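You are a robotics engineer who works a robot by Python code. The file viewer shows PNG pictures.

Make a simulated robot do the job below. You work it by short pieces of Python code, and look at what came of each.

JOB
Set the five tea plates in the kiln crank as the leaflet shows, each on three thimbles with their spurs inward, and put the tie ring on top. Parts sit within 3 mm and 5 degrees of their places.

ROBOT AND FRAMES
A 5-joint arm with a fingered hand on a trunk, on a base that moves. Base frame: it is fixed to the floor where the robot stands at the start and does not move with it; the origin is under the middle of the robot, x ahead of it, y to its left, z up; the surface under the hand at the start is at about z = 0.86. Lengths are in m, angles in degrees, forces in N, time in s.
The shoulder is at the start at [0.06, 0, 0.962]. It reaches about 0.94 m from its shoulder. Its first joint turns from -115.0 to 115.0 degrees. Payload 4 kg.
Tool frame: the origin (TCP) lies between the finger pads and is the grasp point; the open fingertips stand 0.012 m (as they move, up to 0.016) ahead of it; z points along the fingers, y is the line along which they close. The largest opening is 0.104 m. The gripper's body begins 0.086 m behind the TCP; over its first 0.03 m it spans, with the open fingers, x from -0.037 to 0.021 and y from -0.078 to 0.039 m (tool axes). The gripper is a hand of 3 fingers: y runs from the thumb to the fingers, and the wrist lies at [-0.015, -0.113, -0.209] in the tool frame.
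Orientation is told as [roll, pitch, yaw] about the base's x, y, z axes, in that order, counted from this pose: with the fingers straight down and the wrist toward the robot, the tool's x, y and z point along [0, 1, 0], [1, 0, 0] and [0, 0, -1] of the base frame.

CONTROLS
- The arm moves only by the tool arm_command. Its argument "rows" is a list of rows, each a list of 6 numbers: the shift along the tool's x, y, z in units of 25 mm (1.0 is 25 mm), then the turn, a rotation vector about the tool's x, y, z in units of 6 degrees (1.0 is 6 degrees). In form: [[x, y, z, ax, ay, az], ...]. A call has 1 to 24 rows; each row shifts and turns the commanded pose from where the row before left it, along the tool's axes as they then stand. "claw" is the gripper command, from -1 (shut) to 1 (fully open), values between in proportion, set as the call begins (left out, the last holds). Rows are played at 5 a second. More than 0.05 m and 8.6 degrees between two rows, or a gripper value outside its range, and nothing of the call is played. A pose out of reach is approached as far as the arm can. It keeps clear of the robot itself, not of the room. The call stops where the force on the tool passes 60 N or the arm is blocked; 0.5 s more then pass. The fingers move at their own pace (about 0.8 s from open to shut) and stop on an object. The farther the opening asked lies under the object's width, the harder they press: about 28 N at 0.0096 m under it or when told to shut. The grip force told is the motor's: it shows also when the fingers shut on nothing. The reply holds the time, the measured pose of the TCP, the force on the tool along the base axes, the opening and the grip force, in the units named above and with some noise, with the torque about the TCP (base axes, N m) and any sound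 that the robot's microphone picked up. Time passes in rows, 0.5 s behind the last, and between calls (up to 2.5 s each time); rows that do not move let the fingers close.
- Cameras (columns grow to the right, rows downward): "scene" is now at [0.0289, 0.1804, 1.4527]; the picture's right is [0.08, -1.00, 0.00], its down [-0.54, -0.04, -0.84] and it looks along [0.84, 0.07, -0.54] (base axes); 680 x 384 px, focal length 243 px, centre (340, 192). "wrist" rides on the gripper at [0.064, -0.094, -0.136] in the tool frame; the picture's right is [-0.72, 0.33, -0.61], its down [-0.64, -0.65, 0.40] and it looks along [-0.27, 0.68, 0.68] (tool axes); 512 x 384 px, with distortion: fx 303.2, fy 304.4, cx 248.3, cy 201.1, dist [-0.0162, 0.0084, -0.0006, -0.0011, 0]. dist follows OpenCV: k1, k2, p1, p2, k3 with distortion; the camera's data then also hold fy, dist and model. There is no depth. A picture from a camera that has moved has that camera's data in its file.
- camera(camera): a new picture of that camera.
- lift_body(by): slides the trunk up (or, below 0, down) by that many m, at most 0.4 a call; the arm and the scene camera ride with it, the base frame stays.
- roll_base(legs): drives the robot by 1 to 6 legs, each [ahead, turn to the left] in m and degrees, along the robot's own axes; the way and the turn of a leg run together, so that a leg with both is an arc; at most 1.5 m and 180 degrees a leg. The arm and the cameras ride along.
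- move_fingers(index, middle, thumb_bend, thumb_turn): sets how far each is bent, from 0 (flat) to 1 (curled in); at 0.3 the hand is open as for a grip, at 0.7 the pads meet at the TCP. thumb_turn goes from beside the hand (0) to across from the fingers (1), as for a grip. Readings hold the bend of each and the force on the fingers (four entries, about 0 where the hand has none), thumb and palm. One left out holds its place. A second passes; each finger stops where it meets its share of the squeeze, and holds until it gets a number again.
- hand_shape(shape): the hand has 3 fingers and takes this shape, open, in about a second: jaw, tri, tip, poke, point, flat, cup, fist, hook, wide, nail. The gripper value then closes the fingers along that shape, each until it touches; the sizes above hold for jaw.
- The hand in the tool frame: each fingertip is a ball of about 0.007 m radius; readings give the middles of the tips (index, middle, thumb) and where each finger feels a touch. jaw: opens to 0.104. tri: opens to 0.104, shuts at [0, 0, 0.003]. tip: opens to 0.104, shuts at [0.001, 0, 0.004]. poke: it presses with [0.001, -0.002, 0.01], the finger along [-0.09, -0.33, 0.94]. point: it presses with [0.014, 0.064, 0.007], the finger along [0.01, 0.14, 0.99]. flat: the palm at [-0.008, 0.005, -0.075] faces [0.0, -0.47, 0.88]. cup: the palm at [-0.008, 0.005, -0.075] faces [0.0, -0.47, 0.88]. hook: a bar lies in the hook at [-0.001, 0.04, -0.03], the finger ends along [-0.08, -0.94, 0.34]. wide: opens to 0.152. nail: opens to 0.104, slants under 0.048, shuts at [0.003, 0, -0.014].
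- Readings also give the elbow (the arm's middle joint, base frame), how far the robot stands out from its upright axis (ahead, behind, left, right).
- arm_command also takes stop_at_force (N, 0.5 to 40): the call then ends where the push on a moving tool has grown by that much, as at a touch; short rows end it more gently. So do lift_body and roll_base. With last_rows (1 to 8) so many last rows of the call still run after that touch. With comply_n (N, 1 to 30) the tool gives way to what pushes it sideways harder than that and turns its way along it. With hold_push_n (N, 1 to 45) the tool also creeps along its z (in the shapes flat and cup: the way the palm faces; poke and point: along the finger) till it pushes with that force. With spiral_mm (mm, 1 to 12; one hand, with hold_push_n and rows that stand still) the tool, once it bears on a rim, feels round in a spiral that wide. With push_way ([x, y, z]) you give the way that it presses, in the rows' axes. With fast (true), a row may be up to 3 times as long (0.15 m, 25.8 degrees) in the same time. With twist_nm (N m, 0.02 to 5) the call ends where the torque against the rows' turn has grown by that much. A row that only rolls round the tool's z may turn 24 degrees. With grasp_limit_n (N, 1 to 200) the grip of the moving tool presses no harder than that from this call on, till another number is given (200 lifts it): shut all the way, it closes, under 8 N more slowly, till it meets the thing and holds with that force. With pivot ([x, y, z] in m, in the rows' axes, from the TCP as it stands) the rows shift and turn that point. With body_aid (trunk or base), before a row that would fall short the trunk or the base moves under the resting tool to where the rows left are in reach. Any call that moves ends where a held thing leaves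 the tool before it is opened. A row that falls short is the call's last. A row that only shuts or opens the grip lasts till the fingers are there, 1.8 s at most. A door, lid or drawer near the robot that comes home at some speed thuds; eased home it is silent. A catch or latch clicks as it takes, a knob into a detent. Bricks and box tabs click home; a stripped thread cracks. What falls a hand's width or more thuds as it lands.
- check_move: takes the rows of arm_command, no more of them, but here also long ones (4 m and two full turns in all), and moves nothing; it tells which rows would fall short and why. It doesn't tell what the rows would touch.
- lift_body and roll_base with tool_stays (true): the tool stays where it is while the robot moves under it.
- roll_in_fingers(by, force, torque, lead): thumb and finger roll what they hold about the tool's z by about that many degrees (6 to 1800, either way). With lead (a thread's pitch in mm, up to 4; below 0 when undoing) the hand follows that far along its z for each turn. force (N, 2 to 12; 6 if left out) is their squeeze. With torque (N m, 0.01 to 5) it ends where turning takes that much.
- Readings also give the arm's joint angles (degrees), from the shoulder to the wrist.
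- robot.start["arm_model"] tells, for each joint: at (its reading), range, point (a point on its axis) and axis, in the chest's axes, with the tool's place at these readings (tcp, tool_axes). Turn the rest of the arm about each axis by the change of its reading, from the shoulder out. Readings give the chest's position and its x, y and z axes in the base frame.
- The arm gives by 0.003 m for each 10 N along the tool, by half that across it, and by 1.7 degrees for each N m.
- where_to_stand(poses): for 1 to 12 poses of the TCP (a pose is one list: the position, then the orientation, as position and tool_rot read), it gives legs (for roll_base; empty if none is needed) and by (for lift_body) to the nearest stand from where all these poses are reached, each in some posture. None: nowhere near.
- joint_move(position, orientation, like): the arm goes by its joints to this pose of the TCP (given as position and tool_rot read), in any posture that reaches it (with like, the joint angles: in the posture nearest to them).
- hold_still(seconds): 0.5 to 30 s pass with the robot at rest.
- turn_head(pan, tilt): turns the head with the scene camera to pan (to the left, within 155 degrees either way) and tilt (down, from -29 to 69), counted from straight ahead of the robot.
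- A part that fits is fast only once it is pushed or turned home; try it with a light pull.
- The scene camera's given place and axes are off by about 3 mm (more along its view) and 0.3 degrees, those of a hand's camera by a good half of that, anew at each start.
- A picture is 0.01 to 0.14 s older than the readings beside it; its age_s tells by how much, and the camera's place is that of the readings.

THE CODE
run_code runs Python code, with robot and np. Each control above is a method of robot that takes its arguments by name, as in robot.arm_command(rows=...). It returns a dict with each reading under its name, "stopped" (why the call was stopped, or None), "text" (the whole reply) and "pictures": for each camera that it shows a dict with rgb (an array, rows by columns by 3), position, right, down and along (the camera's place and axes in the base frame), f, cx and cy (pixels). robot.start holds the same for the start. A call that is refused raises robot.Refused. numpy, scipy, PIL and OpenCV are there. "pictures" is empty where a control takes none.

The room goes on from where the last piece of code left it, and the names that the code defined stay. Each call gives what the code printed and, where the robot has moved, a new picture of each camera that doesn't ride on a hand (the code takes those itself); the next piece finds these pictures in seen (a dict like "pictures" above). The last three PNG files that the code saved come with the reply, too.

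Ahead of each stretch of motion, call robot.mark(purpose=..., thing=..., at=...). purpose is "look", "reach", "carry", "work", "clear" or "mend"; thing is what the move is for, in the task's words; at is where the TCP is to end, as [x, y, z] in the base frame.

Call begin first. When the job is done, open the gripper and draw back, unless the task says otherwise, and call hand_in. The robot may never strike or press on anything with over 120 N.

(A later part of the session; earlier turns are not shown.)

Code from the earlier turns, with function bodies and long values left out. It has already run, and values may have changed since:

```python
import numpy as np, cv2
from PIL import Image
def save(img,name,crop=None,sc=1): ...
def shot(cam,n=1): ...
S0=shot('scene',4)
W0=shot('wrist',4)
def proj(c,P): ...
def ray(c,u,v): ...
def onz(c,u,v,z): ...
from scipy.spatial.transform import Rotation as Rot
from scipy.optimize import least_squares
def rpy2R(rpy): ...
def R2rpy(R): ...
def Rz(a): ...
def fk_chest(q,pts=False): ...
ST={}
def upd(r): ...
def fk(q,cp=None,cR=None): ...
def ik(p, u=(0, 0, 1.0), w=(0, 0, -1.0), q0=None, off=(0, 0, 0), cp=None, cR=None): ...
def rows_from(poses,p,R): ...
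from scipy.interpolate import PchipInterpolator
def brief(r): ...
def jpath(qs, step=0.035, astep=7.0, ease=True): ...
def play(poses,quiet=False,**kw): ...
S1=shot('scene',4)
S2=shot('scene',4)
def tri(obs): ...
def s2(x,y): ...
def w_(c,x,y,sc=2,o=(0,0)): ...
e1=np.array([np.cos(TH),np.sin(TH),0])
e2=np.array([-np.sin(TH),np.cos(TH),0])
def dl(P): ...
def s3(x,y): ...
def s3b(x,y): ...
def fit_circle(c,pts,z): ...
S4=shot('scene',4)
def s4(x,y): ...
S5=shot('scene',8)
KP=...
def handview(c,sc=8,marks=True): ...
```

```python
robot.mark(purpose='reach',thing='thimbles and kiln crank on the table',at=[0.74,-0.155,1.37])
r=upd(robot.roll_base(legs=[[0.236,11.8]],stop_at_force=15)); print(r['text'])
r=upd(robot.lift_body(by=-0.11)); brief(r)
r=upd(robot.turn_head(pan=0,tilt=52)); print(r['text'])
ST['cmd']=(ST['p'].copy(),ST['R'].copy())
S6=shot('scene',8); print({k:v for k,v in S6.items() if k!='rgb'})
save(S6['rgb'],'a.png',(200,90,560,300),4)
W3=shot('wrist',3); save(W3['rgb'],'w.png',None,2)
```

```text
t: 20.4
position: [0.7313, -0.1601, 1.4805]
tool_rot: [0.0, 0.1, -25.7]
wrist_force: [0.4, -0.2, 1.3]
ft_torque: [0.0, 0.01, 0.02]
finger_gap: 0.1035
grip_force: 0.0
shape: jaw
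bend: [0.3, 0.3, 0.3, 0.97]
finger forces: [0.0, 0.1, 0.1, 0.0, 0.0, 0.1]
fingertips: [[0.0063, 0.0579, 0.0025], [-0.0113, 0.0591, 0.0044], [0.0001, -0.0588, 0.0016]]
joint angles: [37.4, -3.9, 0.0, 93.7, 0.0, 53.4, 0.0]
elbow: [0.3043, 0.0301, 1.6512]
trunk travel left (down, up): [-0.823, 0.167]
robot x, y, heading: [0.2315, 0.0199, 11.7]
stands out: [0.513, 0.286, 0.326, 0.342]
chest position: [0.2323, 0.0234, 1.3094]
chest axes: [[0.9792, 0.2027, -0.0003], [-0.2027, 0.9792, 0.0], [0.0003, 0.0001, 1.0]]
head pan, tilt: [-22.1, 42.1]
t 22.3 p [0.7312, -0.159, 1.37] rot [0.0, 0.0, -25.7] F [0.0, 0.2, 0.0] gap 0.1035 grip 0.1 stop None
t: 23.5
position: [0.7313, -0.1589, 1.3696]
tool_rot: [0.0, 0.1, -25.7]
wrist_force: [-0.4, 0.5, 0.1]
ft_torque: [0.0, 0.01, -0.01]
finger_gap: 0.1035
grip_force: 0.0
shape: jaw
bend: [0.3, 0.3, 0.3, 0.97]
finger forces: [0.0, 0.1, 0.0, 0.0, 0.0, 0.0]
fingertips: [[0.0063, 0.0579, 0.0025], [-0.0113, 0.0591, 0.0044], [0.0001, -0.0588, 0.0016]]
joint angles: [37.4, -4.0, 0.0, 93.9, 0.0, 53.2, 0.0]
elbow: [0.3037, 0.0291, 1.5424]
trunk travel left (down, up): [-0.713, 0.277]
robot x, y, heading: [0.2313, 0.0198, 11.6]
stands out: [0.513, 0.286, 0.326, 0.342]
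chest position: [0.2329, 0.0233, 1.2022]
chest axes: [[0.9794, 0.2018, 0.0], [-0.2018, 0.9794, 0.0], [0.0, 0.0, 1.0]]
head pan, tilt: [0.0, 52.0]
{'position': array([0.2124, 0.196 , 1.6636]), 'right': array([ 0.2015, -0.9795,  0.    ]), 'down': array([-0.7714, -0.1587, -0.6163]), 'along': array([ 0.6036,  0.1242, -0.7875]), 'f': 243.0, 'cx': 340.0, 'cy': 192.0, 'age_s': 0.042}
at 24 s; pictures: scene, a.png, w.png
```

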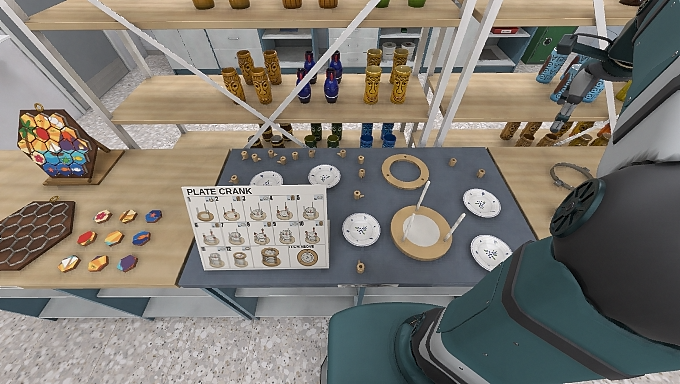

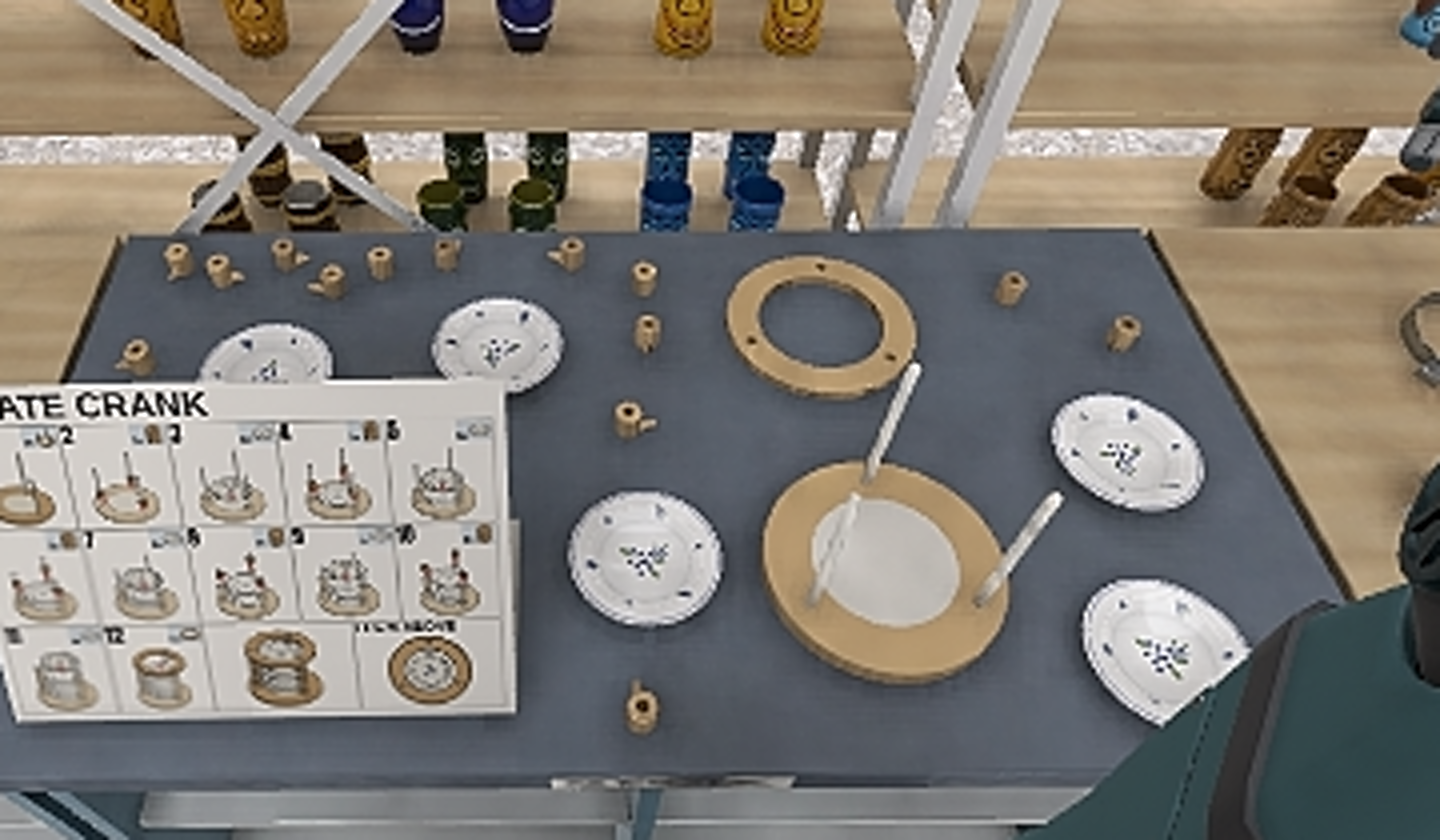

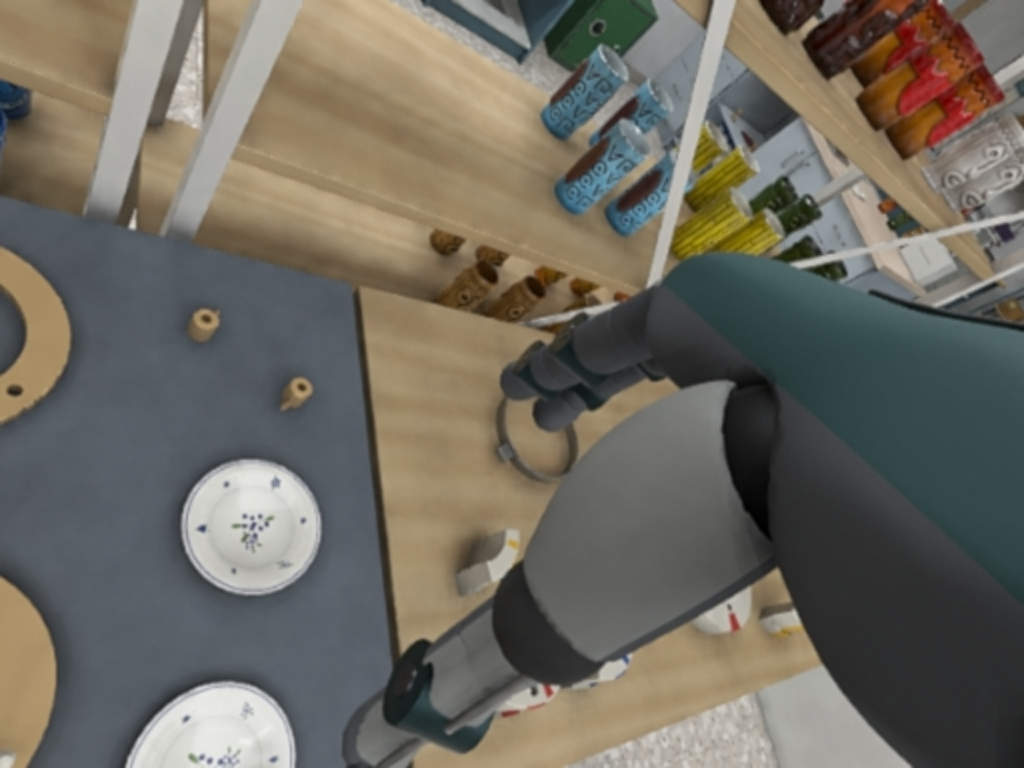

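```python
CT=dict(W3); CT['position']=np.array([0.064,-0.094,-0.136]); 
Rt=ST['R']; 
for k in ('right','down','along'): CT[k]=Rt.T@np.array(W3[k])
print('cam in tool',Rt.T@(W3['position']-ST['p']),CT['right'],CT['down'],CT['along'])
def onx(u,v,x):
    d=ray(CT,(u+.5)/2-.5,(v+.5)/2-.5); p=CT['position']; P=p+d*(x-p[0])/d[0]; return P.round(4), round(float((P-p)@CT['along']/303.2/2),6)
print('tips px',(proj(CT,[[0.0063,0.0579,0.0025],[-0.0113,0.0591,0.0044],[0.0001,-0.0588,0.0016],[0,0,0]])*2).round(0))
for n,a in [('i tip',(521,382,0.0063)),('i j3',(540,368,0.007)),('i j2',(585,352,0.009)),('i j1',(680,330,0.012)),('t tip',(375,742,0.0)),('t j3',(440,697,0.001)),('t j2',(548,622,0.002)),('t mid',(640,520,0.003)),('t base',(755,470,0.003))]:
    print(n,onx(*a))
save(W3['rgb'],'a.png',(230,110,400,240),7)
tiles=[]
for (x,y) in [(280,52),(342,128),(157,36),(218,98),(172,212),(118,97)]:
    t=W0['rgb'][max(y-24,0):y+24,x-24:x+24]; t=cv2.resize(t,(432,432),interpolation=cv2.INTER_CUBIC); tiles.append(t)
Image.fromarray(np.vstack([np.hstack(tiles[:3]),np.hstack(tiles[3:])])).save('b.png')
def s6(x,y): return (S6,200+(x+.5)/4-.5,90+(y+.5)/4-.5)
for n,a in [('rodA',[s3(939,394),s2(536,227),s6(856,495)]),('rodB',[s3(1009,270),s2(583,117),s6(916,365)]),('rodC',[s3(1141,393),s2(775,207),s6(1059,493)]),('h1',[s3(841,267),s2(388,203),s6(752,341)]),('h2',[s3(921,191),s2(458,134),s6(821,267)]),('h3',[s3(990,285),s2(553,207),s6(891,357)])]:
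    P,e=tri(a); print(n,P.round(4),dl(P),e)
```

```text
cam in tool [ 0.06403752 -0.09431298 -0.1352356 ] [-0.71892962  0.32750435 -0.61307254] [-0.64130287 -0.65295221  0.40304023] [-0.26831993  0.68288147  0.67940918]
tips px [[515. 384.]
 [547. 416.]
 [376. 733.]
 [474. 523.]]
i tip (array([ 0.0063,  0.0567, -0.0013]), 0.000346)
i j3 (array([ 0.007 ,  0.0559, -0.0124]), 0.000333)
i j2 (array([ 0.009 ,  0.0412, -0.04  ]), 0.000284)
i j1 (array([ 0.012 ,  0.0153, -0.0793]), 0.00021)
t tip (array([ 0.    , -0.0607,  0.0005]), 0.000219)
t j3 (array([ 0.001 , -0.0528, -0.0212]), 0.000203)
t j2 (array([ 0.002 , -0.0415, -0.0505]), 0.000182)
t mid (array([ 0.003 , -0.0252, -0.0695]), 0.000179)
t base (array([ 0.003 , -0.0232, -0.0924]), 0.000156)
rodA [0.6435 0.0614 1.0547] [ 0.642 -0.072  1.055] [[-0.0, -0.2], [0.2, 0.1], [-0.1, 0.2]]
rodB [0.7826 0.0148 1.0566] [ 0.769 -0.146  1.057] [[-0.1, 0.1], [-0.1, -0.0], [0.2, -0.1]]
rodC [ 0.6746 -0.0861  1.0565] [ 0.643 -0.222  1.057] [[-0.3, -0.3], [0.5, 0.2], [-0.0, 0.1]]
h1 [0.9537 0.1361 0.8727] [ 0.961 -0.062  0.873] [[0.3, 0.1], [-0.3, -0.0], [-0.1, -0.0]]
h2 [1.0852 0.0659 0.8733] [ 1.076 -0.157  0.873] [[-0.0, -0.1], [-0.1, 0.0], [0.2, 0.1]]
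h3 [ 0.9622 -0.0127  0.8707] [ 0.939 -0.209  0.871] [[-0.0, -0.1], [0.2, 0.0], [-0.2, 0.0]]
at 24 s; pictures: a.png, b.png
```

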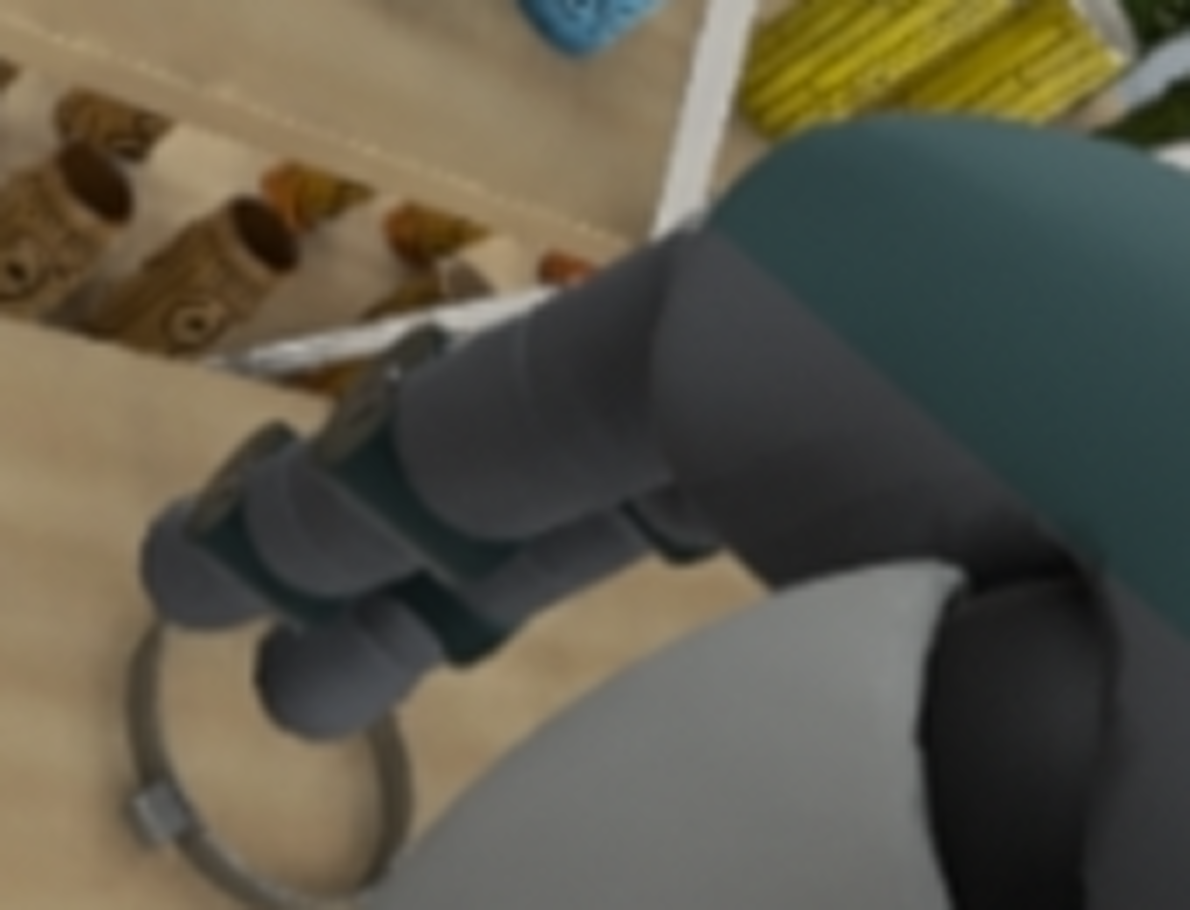

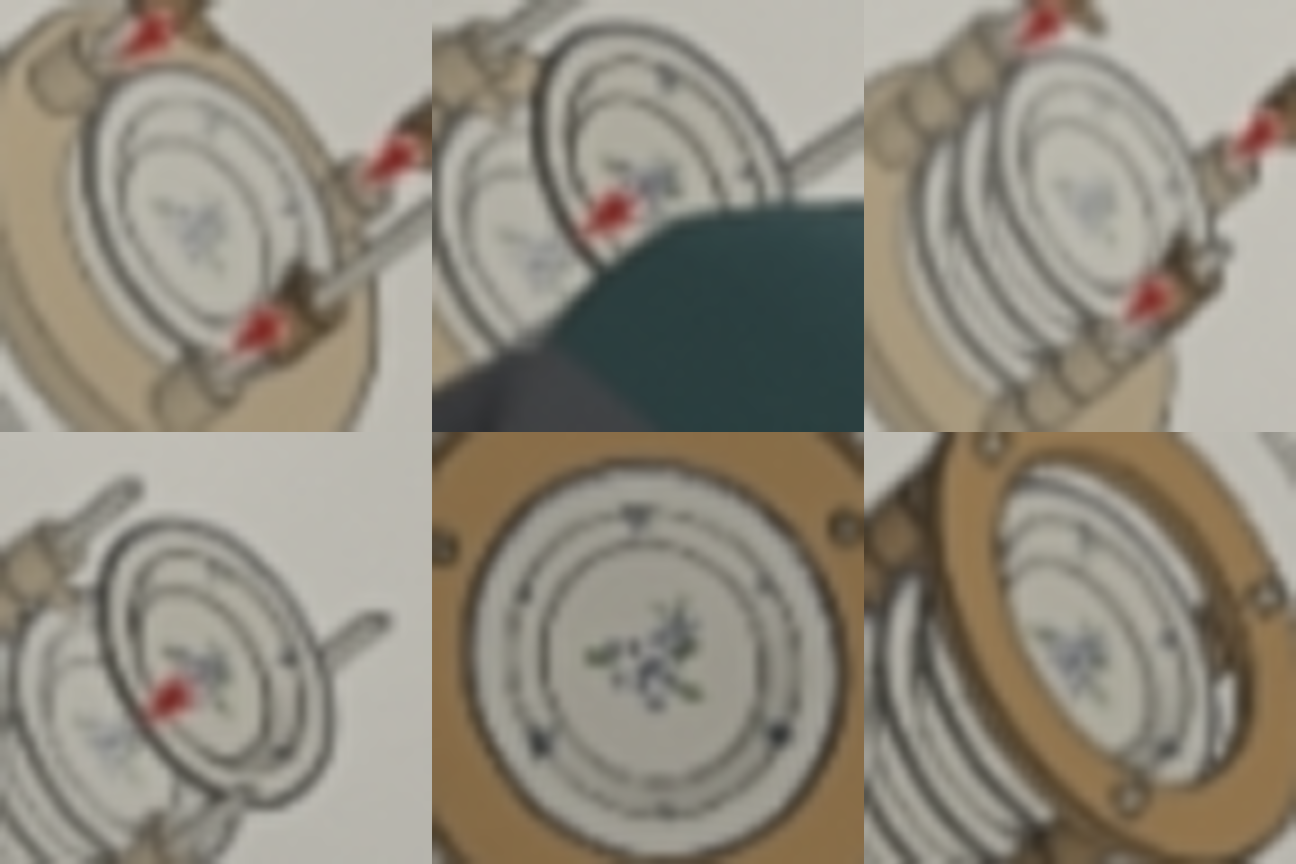

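```python
def W(d,l,z=0.): return e1*d+e2*l+np.array([0,0,z])
ZT=0.86; ZB=0.882; HT=0.03
ROD={'A':np.array([0.6435,0.0614,1.056]),'B':np.array([0.7826,0.0148,1.056]),'C':np.array([0.6740,-0.0858,1.056])}
def CC(): return (ROD['A']+ROD['B']+ROD['C'])/3
THM={0:[W(.547,.082),8],1:[W(.846,.079),-90],2:[W(.969,.052),183],3:[W(1.053,.053),0],4:[W(1.091,.134),88],5:[W(1.036,-.364),-12],6:[W(.968,-.467),150],7:[W(1.093,.281),-40],8:[W(1.08,.357),15],9:[W(1.051,.409),100],10:[W(1.093,.472),-85],11:[W(1.068,.543),-105],12:[W(1.085,.595),175],13:[W(.934,.6),110]}
for k in THM: THM[k]=np.array([THM[k][0][0],THM[k][0][1],ZT,THM[k][1]+11.8])   # x,y,zbottom,yaw (base frame)
PLT={0:W(.692,.071,ZT),1:W(.815,-.415,ZT),2:W(.598,-.374,ZT),3:W(.953,.216,ZT),4:W(.912,.461,ZT)}
RING={'c':W(.992,-.143,ZT)}
TIPTAB={0.1035:np.array([[0.0063,0.0579,0.0025],[-0.0113,0.0591,0.0044],[0.0001,-0.0588,0.0016]]),0.052:np.array([[0.006,0.033,0.008],[-0.011,0.033,0.009],[0,-0.033,0.007]]),0.0:np.array([[0.006,0.007,0.004],[-0.011,0.007,0.004],[0,-0.008,0.003]]),0.152:np.array([[0.0063,0.083,-0.014],[-0.0113,0.083,-0.013],[0,-0.083,-0.014]])}
def tips(g):
    ks=sorted(TIPTAB); return PchipInterpolator(ks,np.array([TIPTAB[k] for k in ks]),axis=0)(np.clip(g,0,ks[-1]))
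RAX=np.array([0,0.6018,0.7986]); WR=np.array([-0.015,-0.1135,-0.2092])
def hand_spheres(g):
    T=tips(g); S=[];N=[]
    for k,(K,r0,b) in enumerate([([0.011,0.018,-0.078],0.011,0.006),([-0.013,0.022,-0.076],0.011,0.012),([0.003,-0.023,-0.088],0.015,-0.002)]):
        K=np.array(K); bul=b+np.sign(b)*max(0,(0.104-g))/0.104*(0.014 if k<2 else 0.012)
        for s in np.linspace(0,1,11):
            P=T[k]*(1-s)+K*s+np.array([0,bul*4*s*(1-s),0]); S.append([*P,0.007+(r0-0.007)*s]); N.append('imt'[k]+('0' if s==0 else '1' if s<.25 else '2'))
    for x in (-0.022,-0.007,0.008):
        for (y,z) in [(0.02,-0.085),(0.0,-0.09),(-0.02,-0.1),(-0.04,-0.105),(-0.06,-0.115),(0.0,-0.11),(-0.02,-0.12)]:
            S.append([x,y,z,0.015]); N.append('palm')
    ex=np.array([1.,0,0]); ey=np.cross(RAX,ex)
    for t in (0.09,0.07,0.05,0.03):
        for a in np.radians(np.arange(0,360,30)):
            S.append([*(WR+RAX*t+0.033*(ex*np.cos(a)+ey*np.sin(a))),0.012]); N.append('roll')
    S.append([*WR,0.056]); N.append('wrist')
    S.append([0.067,-0.101,-0.143,0.018]); N.append('cam')
    for s in np.linspace(0.2,1,5):
        S.append([*(np.array([0.067,-0.101,-0.143])*(1-s)+np.array([0.015,-0.068,-0.128])*s),0.008]); N.append('bracket')
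    return np.array(S),np.array(N)
def sd_cyl(P,c,r,z0,z1):
    dr=np.hypot(P[:,0]-c[0],P[:,1]-c[1])-r; dz=np.maximum(z0-P[:,2],P[:,2]-z1)
    return np.minimum(np.maximum(dr,dz),0)+np.hypot(np.maximum(dr,0),np.maximum(dz,0))
def sd_seg(P,a,b):
    ab=b-a; t=np.clip((P-a)@ab/(ab@ab),0,1); return np.linalg.norm(P-a-t[:,None]*ab,axis=1)
SPR=0.036; SPZ=0.006
def sd_spur(P,t):
    d=np.array([np.cos(np.radians(t[3])),np.sin(np.radians(t[3])),0]); a=t[:3]+[0,0,SPZ]+d*0.014; ab=d*(SPR-0.016)
    s=np.clip((P-a)@ab/(ab@ab),0,1); return np.linalg.norm(P-a-s[:,None]*ab,axis=1)-(0.0048-0.0026*s)
def world_sd(P,skip=()):
    D={}; d=P@e1; l=P@e2
    D['table']=np.where(d>0.5,P[:,2]-ZT,np.hypot(0.5-d,np.maximum(P[:,2]-ZT,0)))
    D['base']=sd_cyl(P,CC(),0.116,ZT,ZB)
    for k,v in ROD.items(): D['rod'+k]=sd_cyl(P,v,0.005,ZB,v[2])
    for k,t in THM.items():
        D['th%d'%k]=sd_cyl(P,t,0.014,t[2],t[2]+HT); D['sp%d'%k]=sd_spur(P,t)
    for k,c in PLT.items(): D['pl%d'%k]=sd_cyl(P,c,0.07,c[2],c[2]+0.016)
    for k,c in RING.items(): D['ring']=sd_cyl(P,c,0.108,c[2],c[2]+0.013)
    Q=np.c_[d,np.zeros(len(P)),P[:,2]]
    dd=np.minimum(sd_seg(Q,np.array([0.55,0,0.86]),np.array([0.697,0,1.122])),sd_seg(Q,np.array([0.68,0,1.08]),np.array([0.78,0,0.86])))
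    D['leaflet']=np.hypot(dd,np.maximum(np.maximum(0.183-l,l-0.608),0))-0.004
    D['shelf']=1.155-d
    return {k:v for k,v in D.items() if k not in skip}
def body_spheres(q,g,cp=None,cR=None):
    cp=ST['cp'] if cp is None else cp; cR=ST['cR'] if cR is None else cR
    p,R,J=fk_chest(q,True); p=cp+cR@p; R=cR@R; J=[cp+cR@j for j in J]
    S,N=hand_spheres(g); S=np.c_[p+S[:,:3]@R.T,S[:,3]]
    A=[[*(J[3]+(J[2]-J[3])*s),0.055+0.017*s] for s in np.linspace(0.1,1,10)]+[[*(J[2]+(J[1]-J[2])*s),0.075] for s in np.linspace(0.2,0.8,4)]
    return np.r_[S,A],np.r_[N,['fore']*10,['upper']*4]
def clear(q,g,skip=(),ign=lambda n,k:False,top=3,cp=None,cR=None):
    S,N=body_spheres(q,g,cp,cR); out=[]
    for k,v in world_sd(S[:,:3],skip).items():
        v=v-S[:,3]
        for i in np.argsort(v)[:8]:
            if not ign(N[i],k): out.append((round(float(v[i])*1000,1),k,str(N[i]))); break
    return sorted(out)[:top]
def uvec(beta,pitch=0):
    b=np.radians(beta);c=np.radians(pitch); return np.array([-np.sin(b)*np.cos(c),-np.sin(c),np.cos(b)*np.cos(c)])
G=np.array([-0.002,0.001,0.007])
def ikt(P,beta=30,pitch=0,off=None,q0=None,**kw):
    q0=np.array([0,20,90,20,np.sign(beta)*RS*44.]) if q0 is None else q0
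    q,e=ik(np.array(P,float),uvec(beta,pitch),(0,0,-1.),q0,G if off is None else off,**kw); return q,e
RS=1
q,e=ikt(THM[2][:3]+[0,0,0.021]); print(q.round(1),e); RS=np.sign(q[4])
for k in range(9):
    q,e=ikt(THM[k][:3]+[0,0,0.021]); print(k,q.round(1),round(e,1),clear(q,0.07,skip=('th%d'%k,'table')))
for k in 'ABC':
    for z in (ZB+0.021,1.056+0.035):
        q,e=ikt([*ROD[k][:2],z]); print(k,q.round(1),round(e,1),clear(q,0.028,top=4))
```

```text
[ -3.6  58.1  91.7 -16.1  43.8] 3.7298112244572325e-13
0 [-17.1  48.5 147.  -49.8  39.9] 89.5 [(-14.8, 'pl0', 'm2'), (9.8, 'sp0', 't2'), (56.9, 'leaflet', 't0')]
1 [ -7.1  48.9 117.4 -32.5  43.8] 0.0 [(24.4, 'sp1', 'm0'), (41.2, 'pl0', 't1'), (45.5, 'rodA', 'wrist')]
2 [ -3.6  58.1  91.7 -16.1  43.8] 0.0 [(20.6, 'sp2', 't0'), (26.8, 'th3', 'i0'), (42.8, 'ring', 'm2')]
3 [-3.3 68.5 67.6 -2.4 43.8] 0.0 [(15.1, 'sp3', 'i0'), (24.7, 'th2', 't2'), (54.9, 'sp2', 't1')]
4 [-8.9 78.3 46.7  8.7 43.8] 0.0 [(17.0, 'shelf', 'i1'), (31.2, 'sp4', 't0'), (41.2, 'pl3', 't0')]
5 [26.9 79.1 45.1  9.6 43.8] 0.0 [(22.6, 'sp5', 'i0'), (58.4, 'rodC', 'fore'), (59.7, 'th6', 'm2')]
6 [35.6 76.6 50.3  6.9 43.8] 0.0 [(23.4, 'sp6', 't0'), (56.6, 'pl1', 't2'), (70.9, 'rodC', 'fore')]
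7 [-18.6  95.6  12.3  24.5  44.2] 8.7 [(-0.0, 'leaflet', 'fore'), (3.5, 'sp7', 'm0'), (18.7, 'shelf', 'm2')]
8 [-23.6  95.9  12.3  21.9  44.7] 23.4 [(-36.8, 'leaflet', 'fore'), (18.4, 'sp8', 'i0'), (20.3, 'th7', 'm2')]
A [ 12.7  39.3 147.  -46.7  42.1] 41.3 [(-12.1, 'rodA', 't2'), (-7.7, 'base', 'm0'), (14.3, 'table', 'm0'), (58.5, 'pl0', 't0')]
A [ 12.7  -9.6 147.    5.7  40.6] 43.0 [(44.0, 'rodA', 't0'), (95.4, 'rodB', 'm1'), (114.5, 'rodC', 'm2'), (205.8, 'base', 'm0')]
B [ 18.3  41.4 132.3 -39.9  43.8] 0.0 [(8.7, 'base', 'm0'), (9.3, 'rodB', 'm0'), (13.5, 'rodA', 'wrist'), (27.6, 'rodC', 'roll')]
B [ 18.3   8.2 134.8  -9.3  43.8] 0.0 [(26.9, 'rodB', 'm0'), (114.6, 'rodA', 't2'), (119.0, 'rodC', 'palm'), (196.7, 'base', 'm0')]
C [ 34.4  39.6 147.  -52.4  43.7] 2.9 [(7.5, 'base', 'm0'), (8.7, 'rodC', 't0'), (29.5, 'table', 'm0'), (53.4, 'pl2', 'm2')]
C [ 34.2  -4.1 147.   -6.2  42.9] 14.0 [(31.7, 'rodC', 'm0'), (127.7, 'rodA', 't0'), (133.7, 'rodB', 't0'), (199.0, 'base', 'm0')]
at 24 s; pictures: none, as the robot has not moved
```

```python
def claw_of(g,full=0.104): return float(np.clip(2*g/full-1,-1,1))
def sync():
    ST['cmd']=(ST['p'].copy(),ST['R'].copy())
def qcmd():
    p,R=ST['cmd']
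    def f(q):
        P,Q=fk(q); return np.r_[(P-p)*1000,Rot.from_matrix(R.T@Q).as_rotvec()*200]
    return least_squares(f,ST['q']).x
def pathcheck(qs,g,skip=(),n=12,ign=lambda n,k:False):
    qs=np.array(qs); worst={}
    d=[0]
    for a,b in zip(qs[:-1],qs[1:]):
        pa,Ra=fk(a);pb,Rb=fk(b); d.append(d[-1]+max(np.linalg.norm(pb-pa)/0.035,np.degrees(Rot.from_matrix(Ra.T@Rb).magnitude())/7,1e-3))
    f=PchipInterpolator(d,qs,axis=0)
    for s in np.linspace(0,d[-1],n*len(qs)):
        for c,k,nm in clear(f(s),g,skip,ign,top=4):
            if k not in worst or c<worst[k][0]: worst[k]=(c,k,nm)
    return sorted(worst.values())[:4]
def wshot(n=3):
    c=shot('wrist',n); c['tool']=(ST['p'].copy(),ST['R'].copy()); c['q']=ST['q'].copy(); c['cmd']=ST['cmd']; return c
def logtips():
    r=ST['r']; print('gap',r['finger_gap'],'bend',r['bend'],'tips',r['fingertips'],'ff',r['finger forces'])
t=THM[6]
qa,e=ikt(t[:3]+[0,0,0.085]); print(e,qa.round(1))
qs=[ST['q'],qa]; print(pathcheck(qs,0.07))
robot.mark(purpose='reach',thing='thimble',at=list(map(float,t[:3]+[0,0,0.021])))
r=play(jpath(qs),claw=claw_of(0.07)); logtips(); print(ST['cmd'][0].round(4),R2rpy(ST['cmd'][1]).round(2),ST['q'])
Wa=wshot(); save(Wa['rgb'],'w.png',None,2)
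uv=proj(Wa,t[:3]+[0,0,0.015])[0].astype(int); print(uv); save(Wa['rgb'],'z.png',(uv[0]-55,uv[1]-50,uv[0]+55,uv[1]+50),10)
```

```text
2.3580443474442805e-12 [35.6 68.5 55.4  9.9 43.8]
[(49.6, 'th6', 'm0'), (72.3, 'table', 'm0'), (76.1, 'sp6', 't0'), (92.2, 'pl1', 't0')]
t 27.5 p [1.0405, -0.26, 0.9526] rot [29.9, -0.1, -57.5] F [-0.1, 0.4, -0.6] gap 0.0732 grip 0.0 stop None
gap 0.0732 bend [0.43, 0.43, 0.42, 0.99] tips [[0.0067, 0.0418, 0.0051], [-0.0116, 0.0423, 0.0043], [-0.0001, -0.043, 0.0028]] ff [0.1, 0.0, 0.1, 0.1, 0.0, 0.1]
[ 1.041  -0.2593  0.9521] [ 30.     0.   -57.53] [35.7 68.4 55.1 10.3 43.5]
[218 314]
at 27 s; pictures: scene, w.png, z.png
```

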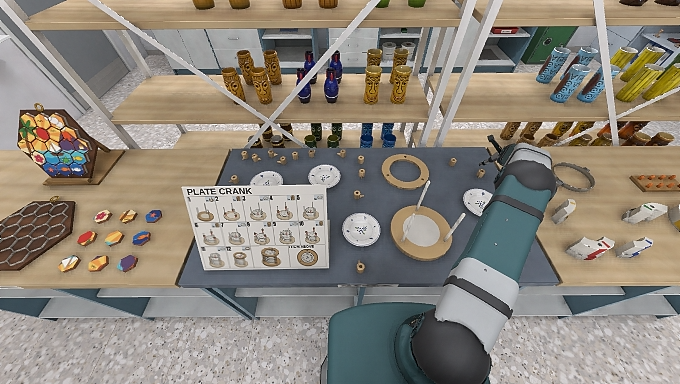

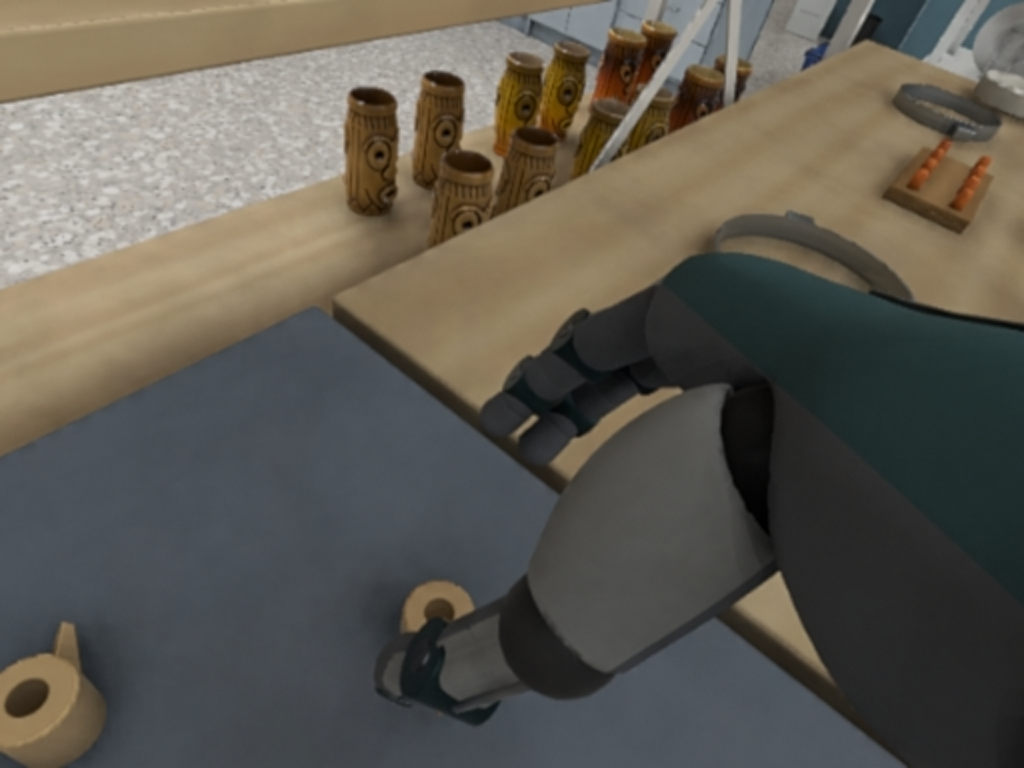

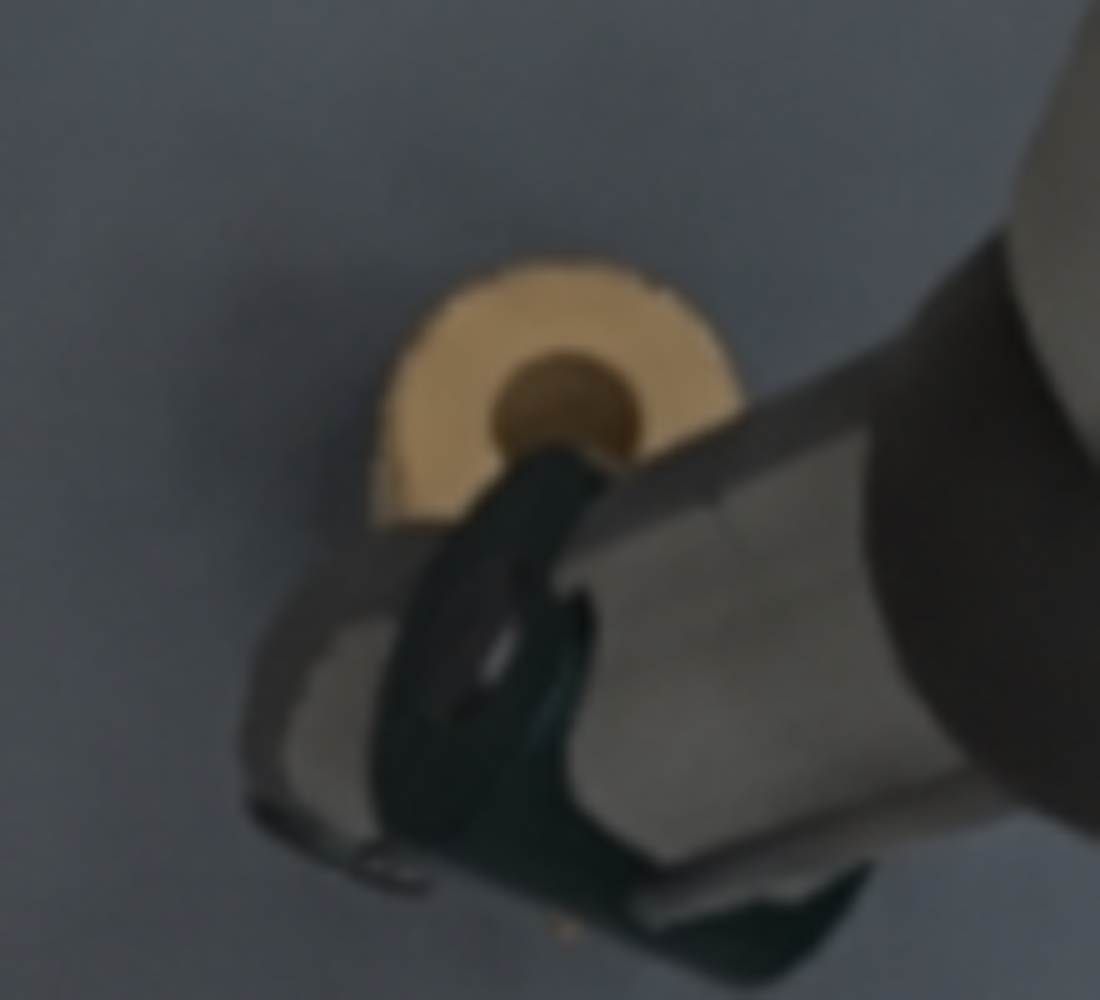

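```python
from scipy.ndimage import map_coordinates, gaussian_filter
TIPTAB[0.0732]=np.array([[0.0067,0.0418,0.0051],[-0.0116,0.0423,0.0043],[-0.0001,-0.043,0.0028]]); TIPTAB.pop(0.052,None)
def circ(c,r,z,n=72,a0=0,a1=360):
    a=np.radians(np.linspace(a0,a1,n,endpoint=False)); return np.c_[c[0]+r*np.cos(a),c[1]+r*np.sin(a),np.full(n,z)]
def zoom(c,P,half=45,sc=10,curves=(),pts=(),gain=1.0):
    uv=proj(c,P)[0]; x0=int(np.clip(uv[0]-half,0,c['rgb'].shape[1]-2*half)); y0=int(np.clip(uv[1]-half,0,c['rgb'].shape[0]-2*half))
    im=cv2.resize(c['rgb'][y0:y0+2*half,x0:x0+2*half],None,fx=sc,fy=sc,interpolation=cv2.INTER_CUBIC)
    im=np.clip(im*gain,0,255).astype(np.uint8)
    for C in curves:
        for u,v in proj(c,C): cv2.circle(im,(int((u-x0+.5)*sc),int((v-y0+.5)*sc)),1,(255,0,0),-1)
    for C in pts:
        for u,v in proj(c,C): cv2.circle(im,(int((u-x0+.5)*sc),int((v-y0+.5)*sc)),3,(0,255,255),1)
    c['zo']=(x0,y0,sc); return im
def zp(c,x,y): x0,y0,sc=c['zo']; return (c,x0+x/sc-.5,y0+y/sc-.5)
def tanness(c):
    I=c['rgb'].astype(float); return gaussian_filter((I[...,0]-I[...,2])/(I[...,0]+I[...,2]+10),0.5)
def edges(c,C,cen,img,sign,rng=4,minc=8,gate=None):
    uv=proj(c,C); tg=np.gradient(uv,axis=0); n=np.c_[tg[:,1],-tg[:,0]]; n/=np.linalg.norm(n,axis=1)[:,None]
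    n*=np.sign(((uv-proj(c,cen))*n).sum(1))[:,None]
    s=np.arange(-rng,rng+.01,0.25); out=[]
    for p,d in zip(uv,n):
        X=p+s[:,None]*d
        if X.min()<1 or X[:,0].max()>img.shape[1]-2 or X[:,1].max()>img.shape[0]-2: continue
        v=map_coordinates(img,[X[:,1],X[:,0]],order=3,prefilter=False,mode='nearest'); g=sign*np.gradient(v,0.25); i=np.argmax(g)
        if g[i]<minc or i==0 or i==len(s)-1: continue
        o=0.5*(g[i-1]-g[i+1])/(g[i-1]-2*g[i]+g[i+1]-1e-9); e=p+(s[i]+0.25*o)*d
        if gate is None or gate(e,d): out.append(e)
    return np.array(out).reshape(-1,2)
RT=0.014; RH=0.0058
def samp(img,p): return map_coordinates(img,[[p[1]],[p[0]]],order=1,mode='nearest')[0]
def top_edges(c,P,rng=5,hole=True):
    L=c['rgb'][...,0].astype(float); T=tanness(c)
    Eo=edges(c,circ(P,RT,P[2]),P,L,-1,rng,5,lambda e,d:samp(T,e-2.5*d)>0.15 and samp(L,e+3*d)>45)
    Eh=edges(c,circ(P,RH,P[2],40),P,L,1,min(rng,3.5),6,lambda e,d:samp(T,e+2.5*d)>0.15 and samp(T,e-2.5*d)>0.15) if hole else np.zeros((0,2))
    return Eo,Eh
def fit_top(cs,P,free_z=False,free_r=False,hole=True,rngs=(6,3,2)):
    P=np.array(P,float); ro,rh=RT,RH
    for rng in rngs:
        E=[top_edges(c,P,rng,hole) for c in cs]
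        D=[[(np.array(c['position']),np.array([ray(c,*e) for e in Ek]).reshape(-1,3)) for Ek in Ec] for c,Ec in zip(cs,E)]
        def f(x):
            z=x[2] if free_z else P[2]; rr=(x[3],x[4]) if free_r else (RT,RH); res=[]
            for Dc in D:
                for (o,d),r_ in zip(Dc,rr):
                    X=o+d*((z-o[2])/d[:,2])[:,None]; res.append((np.hypot(X[:,0]-x[0],X[:,1]-x[1])-r_)*1000)
            return np.r_[np.concatenate(res),(x[2]-P[2])*1e-1,(x[3]-RT)*1e-1,(x[4]-RH)*1e-1]
        s=least_squares(f,[*P,RT,RH],loss='cauchy',f_scale=0.25,x_scale=1e-3); P=np.array([s.x[0],s.x[1],s.x[2] if free_z else P[2]])
    return P,s.x[3:],[(len(a),len(b)) for a,b in E],np.median(np.abs(s.fun))
P6=onz(Wa,163+56.3,264+41.6,0.889); P5=onz(*w_(Wa,27,697),0.889); print(P6,P5)
for z in (0.885,0.889,0.893):
    print(z,fit_top([Wa],onz(Wa,163+56.3,264+41.6,z),free_r=True), fit_top([Wa],onz(*w_(Wa,27,697),z),free_r=True))
print(tri([(Wa,219.3,305.6),w_(W3,302,387),s6(1128,325),s3(1245,251)]),tri([w_(Wa,27,697),w_(W3,208,318),s6(1014,280),s3(1128,204)]))
Image.fromarray(np.hstack([zoom(Wa,P5,50,8,gain=1.3),zoom(W3,P6,25,16)])).save('z.png'); print(Wa['zo'],W3['zo'])
```

```text
[ 1.04424591 -0.25918245  0.889     ] [ 1.09099162 -0.14132619  0.889     ]
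0.885 (array([ 1.04513352, -0.26030091,  0.885     ]), array([0.01299123, 0.00566605]), [(35, 27)], np.float64(0.1323690841364914)) (array([ 1.09298752, -0.14040468,  0.885     ]), array([0.01351725, 0.00556865]), [(33, 34)], np.float64(0.07821094785871036))
0.889 (array([ 1.04401185, -0.25899115,  0.889     ]), array([0.0128317 , 0.00552531]), [(23, 27)], np.float64(0.08934646365946382)) (array([ 1.09096134, -0.14124384,  0.889     ]), array([0.01334586, 0.00547306]), [(28, 34)], np.float64(0.044197056347561325))
0.893 (array([ 1.04292194, -0.25768101,  0.893     ]), array([0.01261866, 0.00537464]), [(11, 27)], np.float64(0.04030299504435668)) (array([ 1.08892819, -0.14210439,  0.893     ]), array([0.01318989, 0.00537309]), [(16, 34)], np.float64(0.03178447721632546))
(array([ 1.04475514, -0.25884297,  0.88923469]), [[-0.8, -0.4], [1.0, 1.3], [-0.5, -0.2], [-0.2, -0.2]]) (array([ 1.08980486, -0.14257627,  0.89139885]), [[1.4, -0.8], [0.9, 1.7], [-0.4, -0.3], [-0.3, -0.4]])
(0, 284, 8) (126, 169, 16)
at 27 s; pictures: z.png
```

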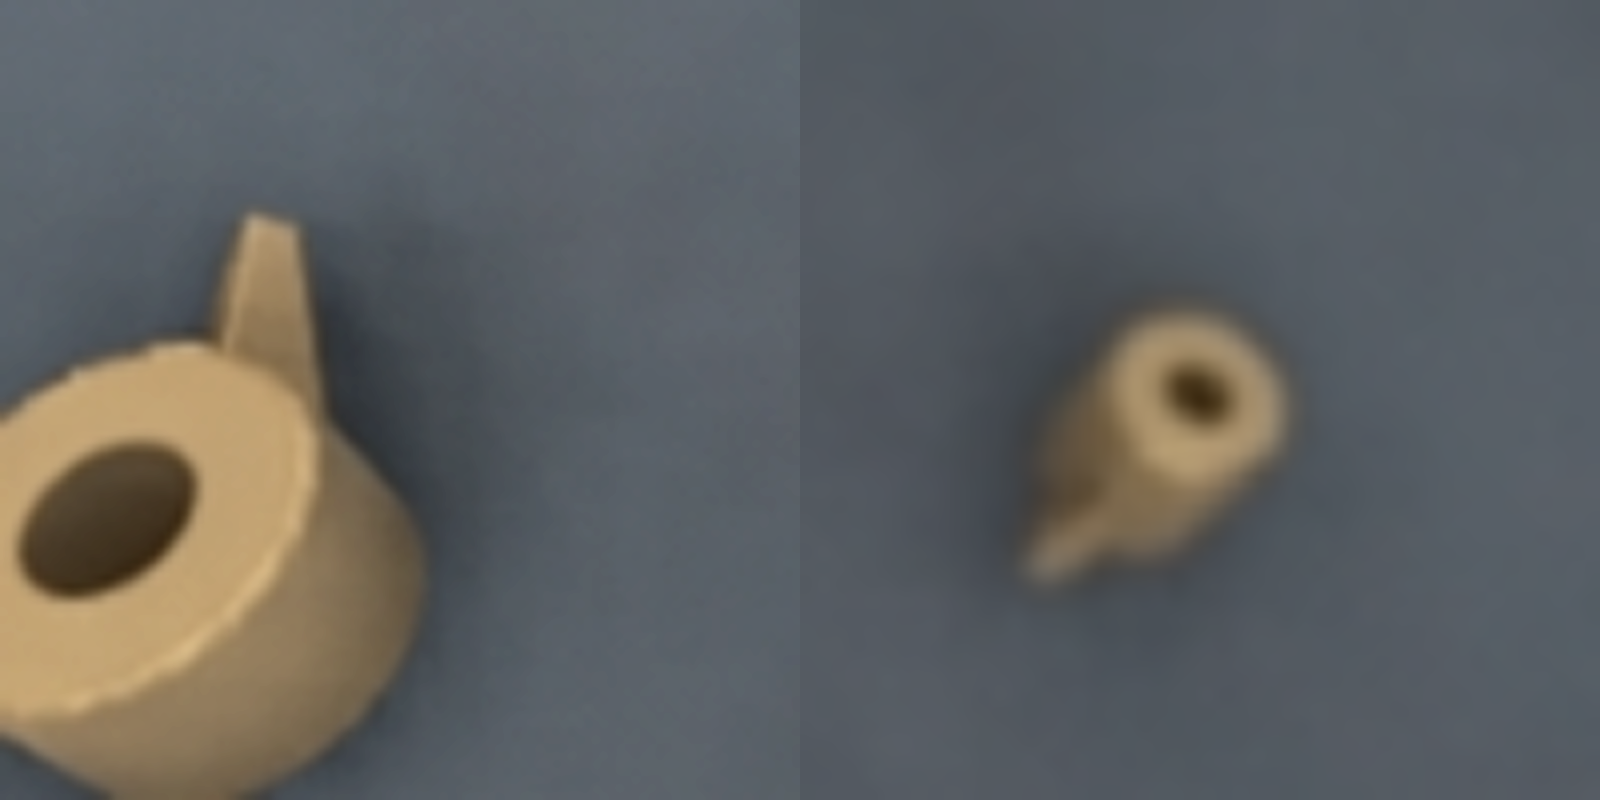

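```python
RT=0.013; RH=0.0055; G=np.array([-0.002,0.0005,0.0045])
def line(P0,P1,beta=30,pitch=0,step=0.02,off=None,q0=None):
    P0=np.array(P0,float);P1=np.array(P1,float); n=max(1,int(np.ceil(np.linalg.norm(P1-P0)/step-1e-6))); out=[]; q=ST['q'] if q0 is None else q0
    for s in np.linspace(0,1,n+1)[1:]:
        q,e=ikt(P0+(P1-P0)*s,beta,pitch,off,q); assert e<1.0,('ik',e,q); out.append(fk(q))
    return out
def gpos(off=None): p,R=ST['cmd']; return p+R@(G if off is None else off)
THM[6][:2]=[1.0442,-0.2591]
r=play(line(gpos(),[*THM[6][:2],0.881],step=0.016)); logtips()
Wb=wshot()
print(fit_top([Wb],[*THM[6][:2],0.889],free_r=True))
P,rr,n,e=fit_top([Wa,Wb],[*THM[6][:2],0.889],free_z=True,free_r=True); print(P,rr,n,e)
Image.fromarray(zoom(Wb,P,70,7,curves=[circ(P,RT,P[2]),circ(P,RH,P[2],24),circ(P,RT,P[2]-0.029)],gain=1.5)).save('z.png'); print(Wb['zo'])
```

```text
t 28.9 p [1.0439, -0.2616, 0.8837] rot [29.8, -0.1, -57.4] F [-0.2, 0.7, 0.4] gap 0.0732 grip 0.1 stop None
gap 0.0732 bend [0.43, 0.43, 0.42, 0.99] tips [[0.0067, 0.0418, 0.0051], [-0.0116, 0.0423, 0.0043], [-0.0001, -0.043, 0.0028]] ff [0.0, 0.0, 0.0, 0.0, 0.0, 0.1]
(array([ 1.04315354, -0.25863961,  0.889     ]), array([0.01296254, 0.00555004]), [(63, 40)], np.float64(0.1886038096130492))
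[ 1.0442363  -0.25970102  0.88668739] [0.01312886 0.00574687] [(37, 25), (65, 40)] 0.1941984342701572
(165, 187, 7)
at 29 s; pictures: scene, z.png
```

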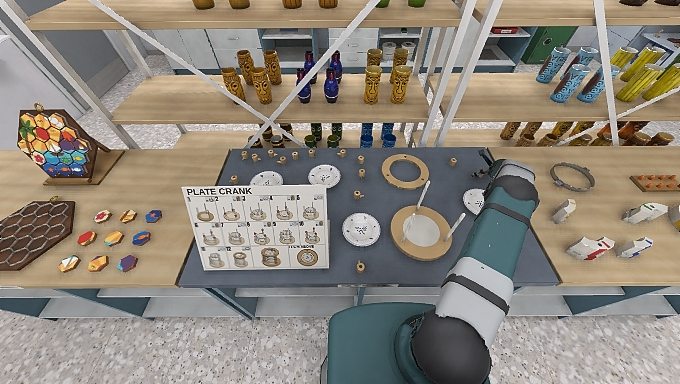

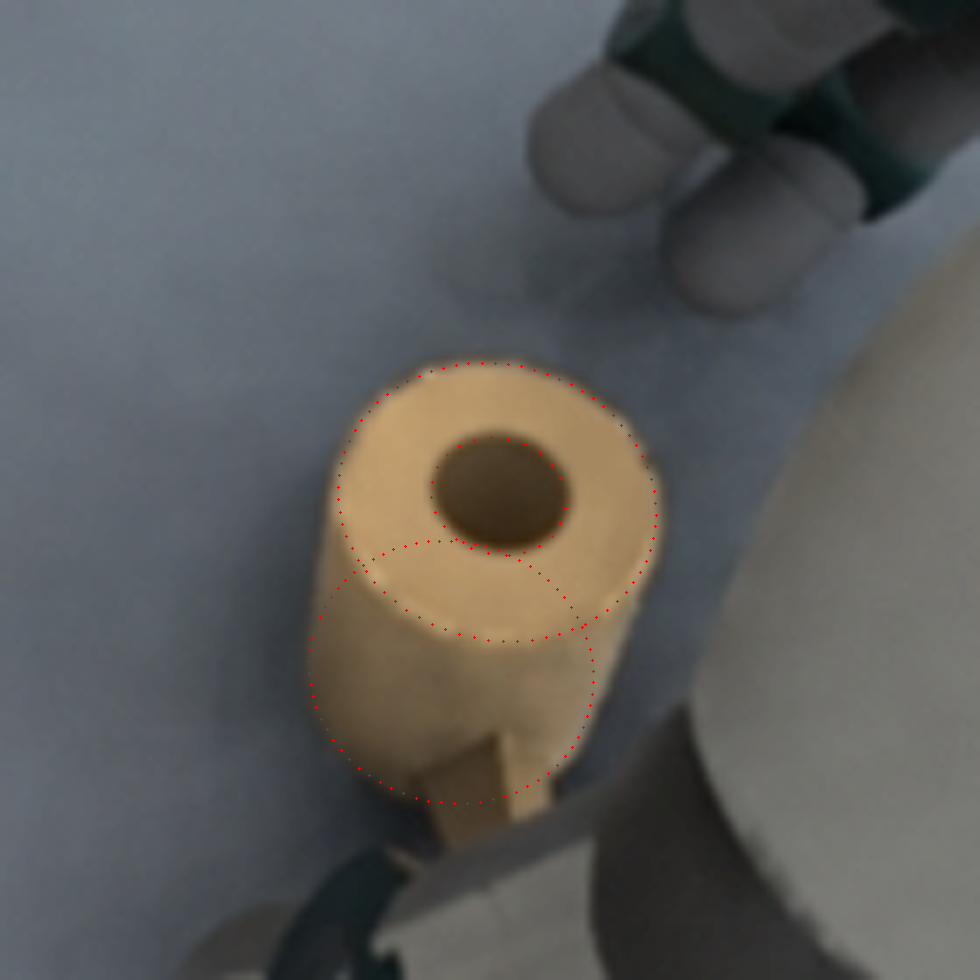

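```python
Z6=[[0.]*6]
def still(n=1,**kw):
    r=upd(robot.arm_command(rows=Z6*n,**kw)); brief(r); return r
r=still(2,claw=-1,grasp_limit_n=6); logtips(); print(r['text'])
robot.mark(purpose='carry',thing='thimble',at=[0.7826,0.0148,0.903])
r=play(line(gpos(),gpos()+[0,0,0.04],step=0.02)); logtips()
Wc=wshot()
Image.fromarray(zoom(Wc,gpos(),70,7,curves=[circ(gpos(),RT,gpos()[2]+0.008),circ(gpos(),RH,gpos()[2]+0.008,24),circ(gpos(),RT,gpos()[2]-0.021)],gain=1.5)).save('z.png'); print(Wc['zo'])
```

```text
t 32.2 p [1.0434, -0.2595, 0.8839] rot [29.9, -0.1, -57.4] F [-0.5, 0.6, 0.2] gap 0.0165 grip 6.4 stop None
gap 0.0165 bend [0.65, 0.66, 0.6, 1.0] tips [[0.0076, 0.0135, 0.0044], [-0.0108, 0.0119, 0.0039], [-0.0006, -0.0205, 0.003]] ff [4.3, 2.4, 0.0, 0.1, 6.7, 0.0]
t: 32.2
position: [1.0434, -0.2595, 0.8839]
tool_rot: [29.9, -0.1, -57.4]
wrist_force: [-0.5, 0.6, 0.2]
mean force: [-0.06, 0.03, 0.1]
ft_torque: [0.0, 0.0, 0.0]
finger_gap: 0.0165
grip_force: 6.4
shape: jaw
bend: [0.65, 0.66, 0.6, 1.0]
finger forces: [4.3, 2.4, 0.0, 0.1, 6.7, 0.0]
fingertips: [[0.0076, 0.0135, 0.0044], [-0.0108, 0.0119, 0.0039], [-0.0006, -0.0205, 0.003]]
touch: [[0.005, 0.0092, 0.0035], [-0.0089, 0.0071, 0.005], [-0.0001, -0.0162, 0.0034]]
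joint angles: [35.6, 77.7, 0.0, 48.4, 0.0, 7.7, 43.6]
elbow: [0.6016, -0.104, 1.2373]
joints allow a turn about the tool's z of: [0.0, 0.0]
trunk travel left (down, up): [-0.713, 0.277]
robot x, y, heading: [0.2313, 0.0198, 11.6]
stands out: [0.761, 0.286, 0.326, 0.503]
chest position: [0.233, 0.0232, 1.2022]
chest axes: [[0.9794, 0.2017, -0.0001], [-0.2017, 0.9794, 0.0], [0.0001, 0.0, 1.0]]
head pan, tilt: [0.0, 52.0]
t 33.0 p [1.0426, -0.2618, 0.925] rot [29.9, -0.1, -57.4] F [-0.4, 0.0, -0.5] gap 0.0164 grip 6.0 stop None
gap 0.0164 bend [0.65, 0.66, 0.6, 1.0] tips [[0.0076, 0.0135, 0.0044], [-0.0108, 0.0119, 0.0039], [-0.0005, -0.0224, 0.0027]] ff [4.3, 2.1, 0.0, 0.0, 6.7, 0.0]
(163, 194, 7)
at 33 s; pictures: scene, z.png
```

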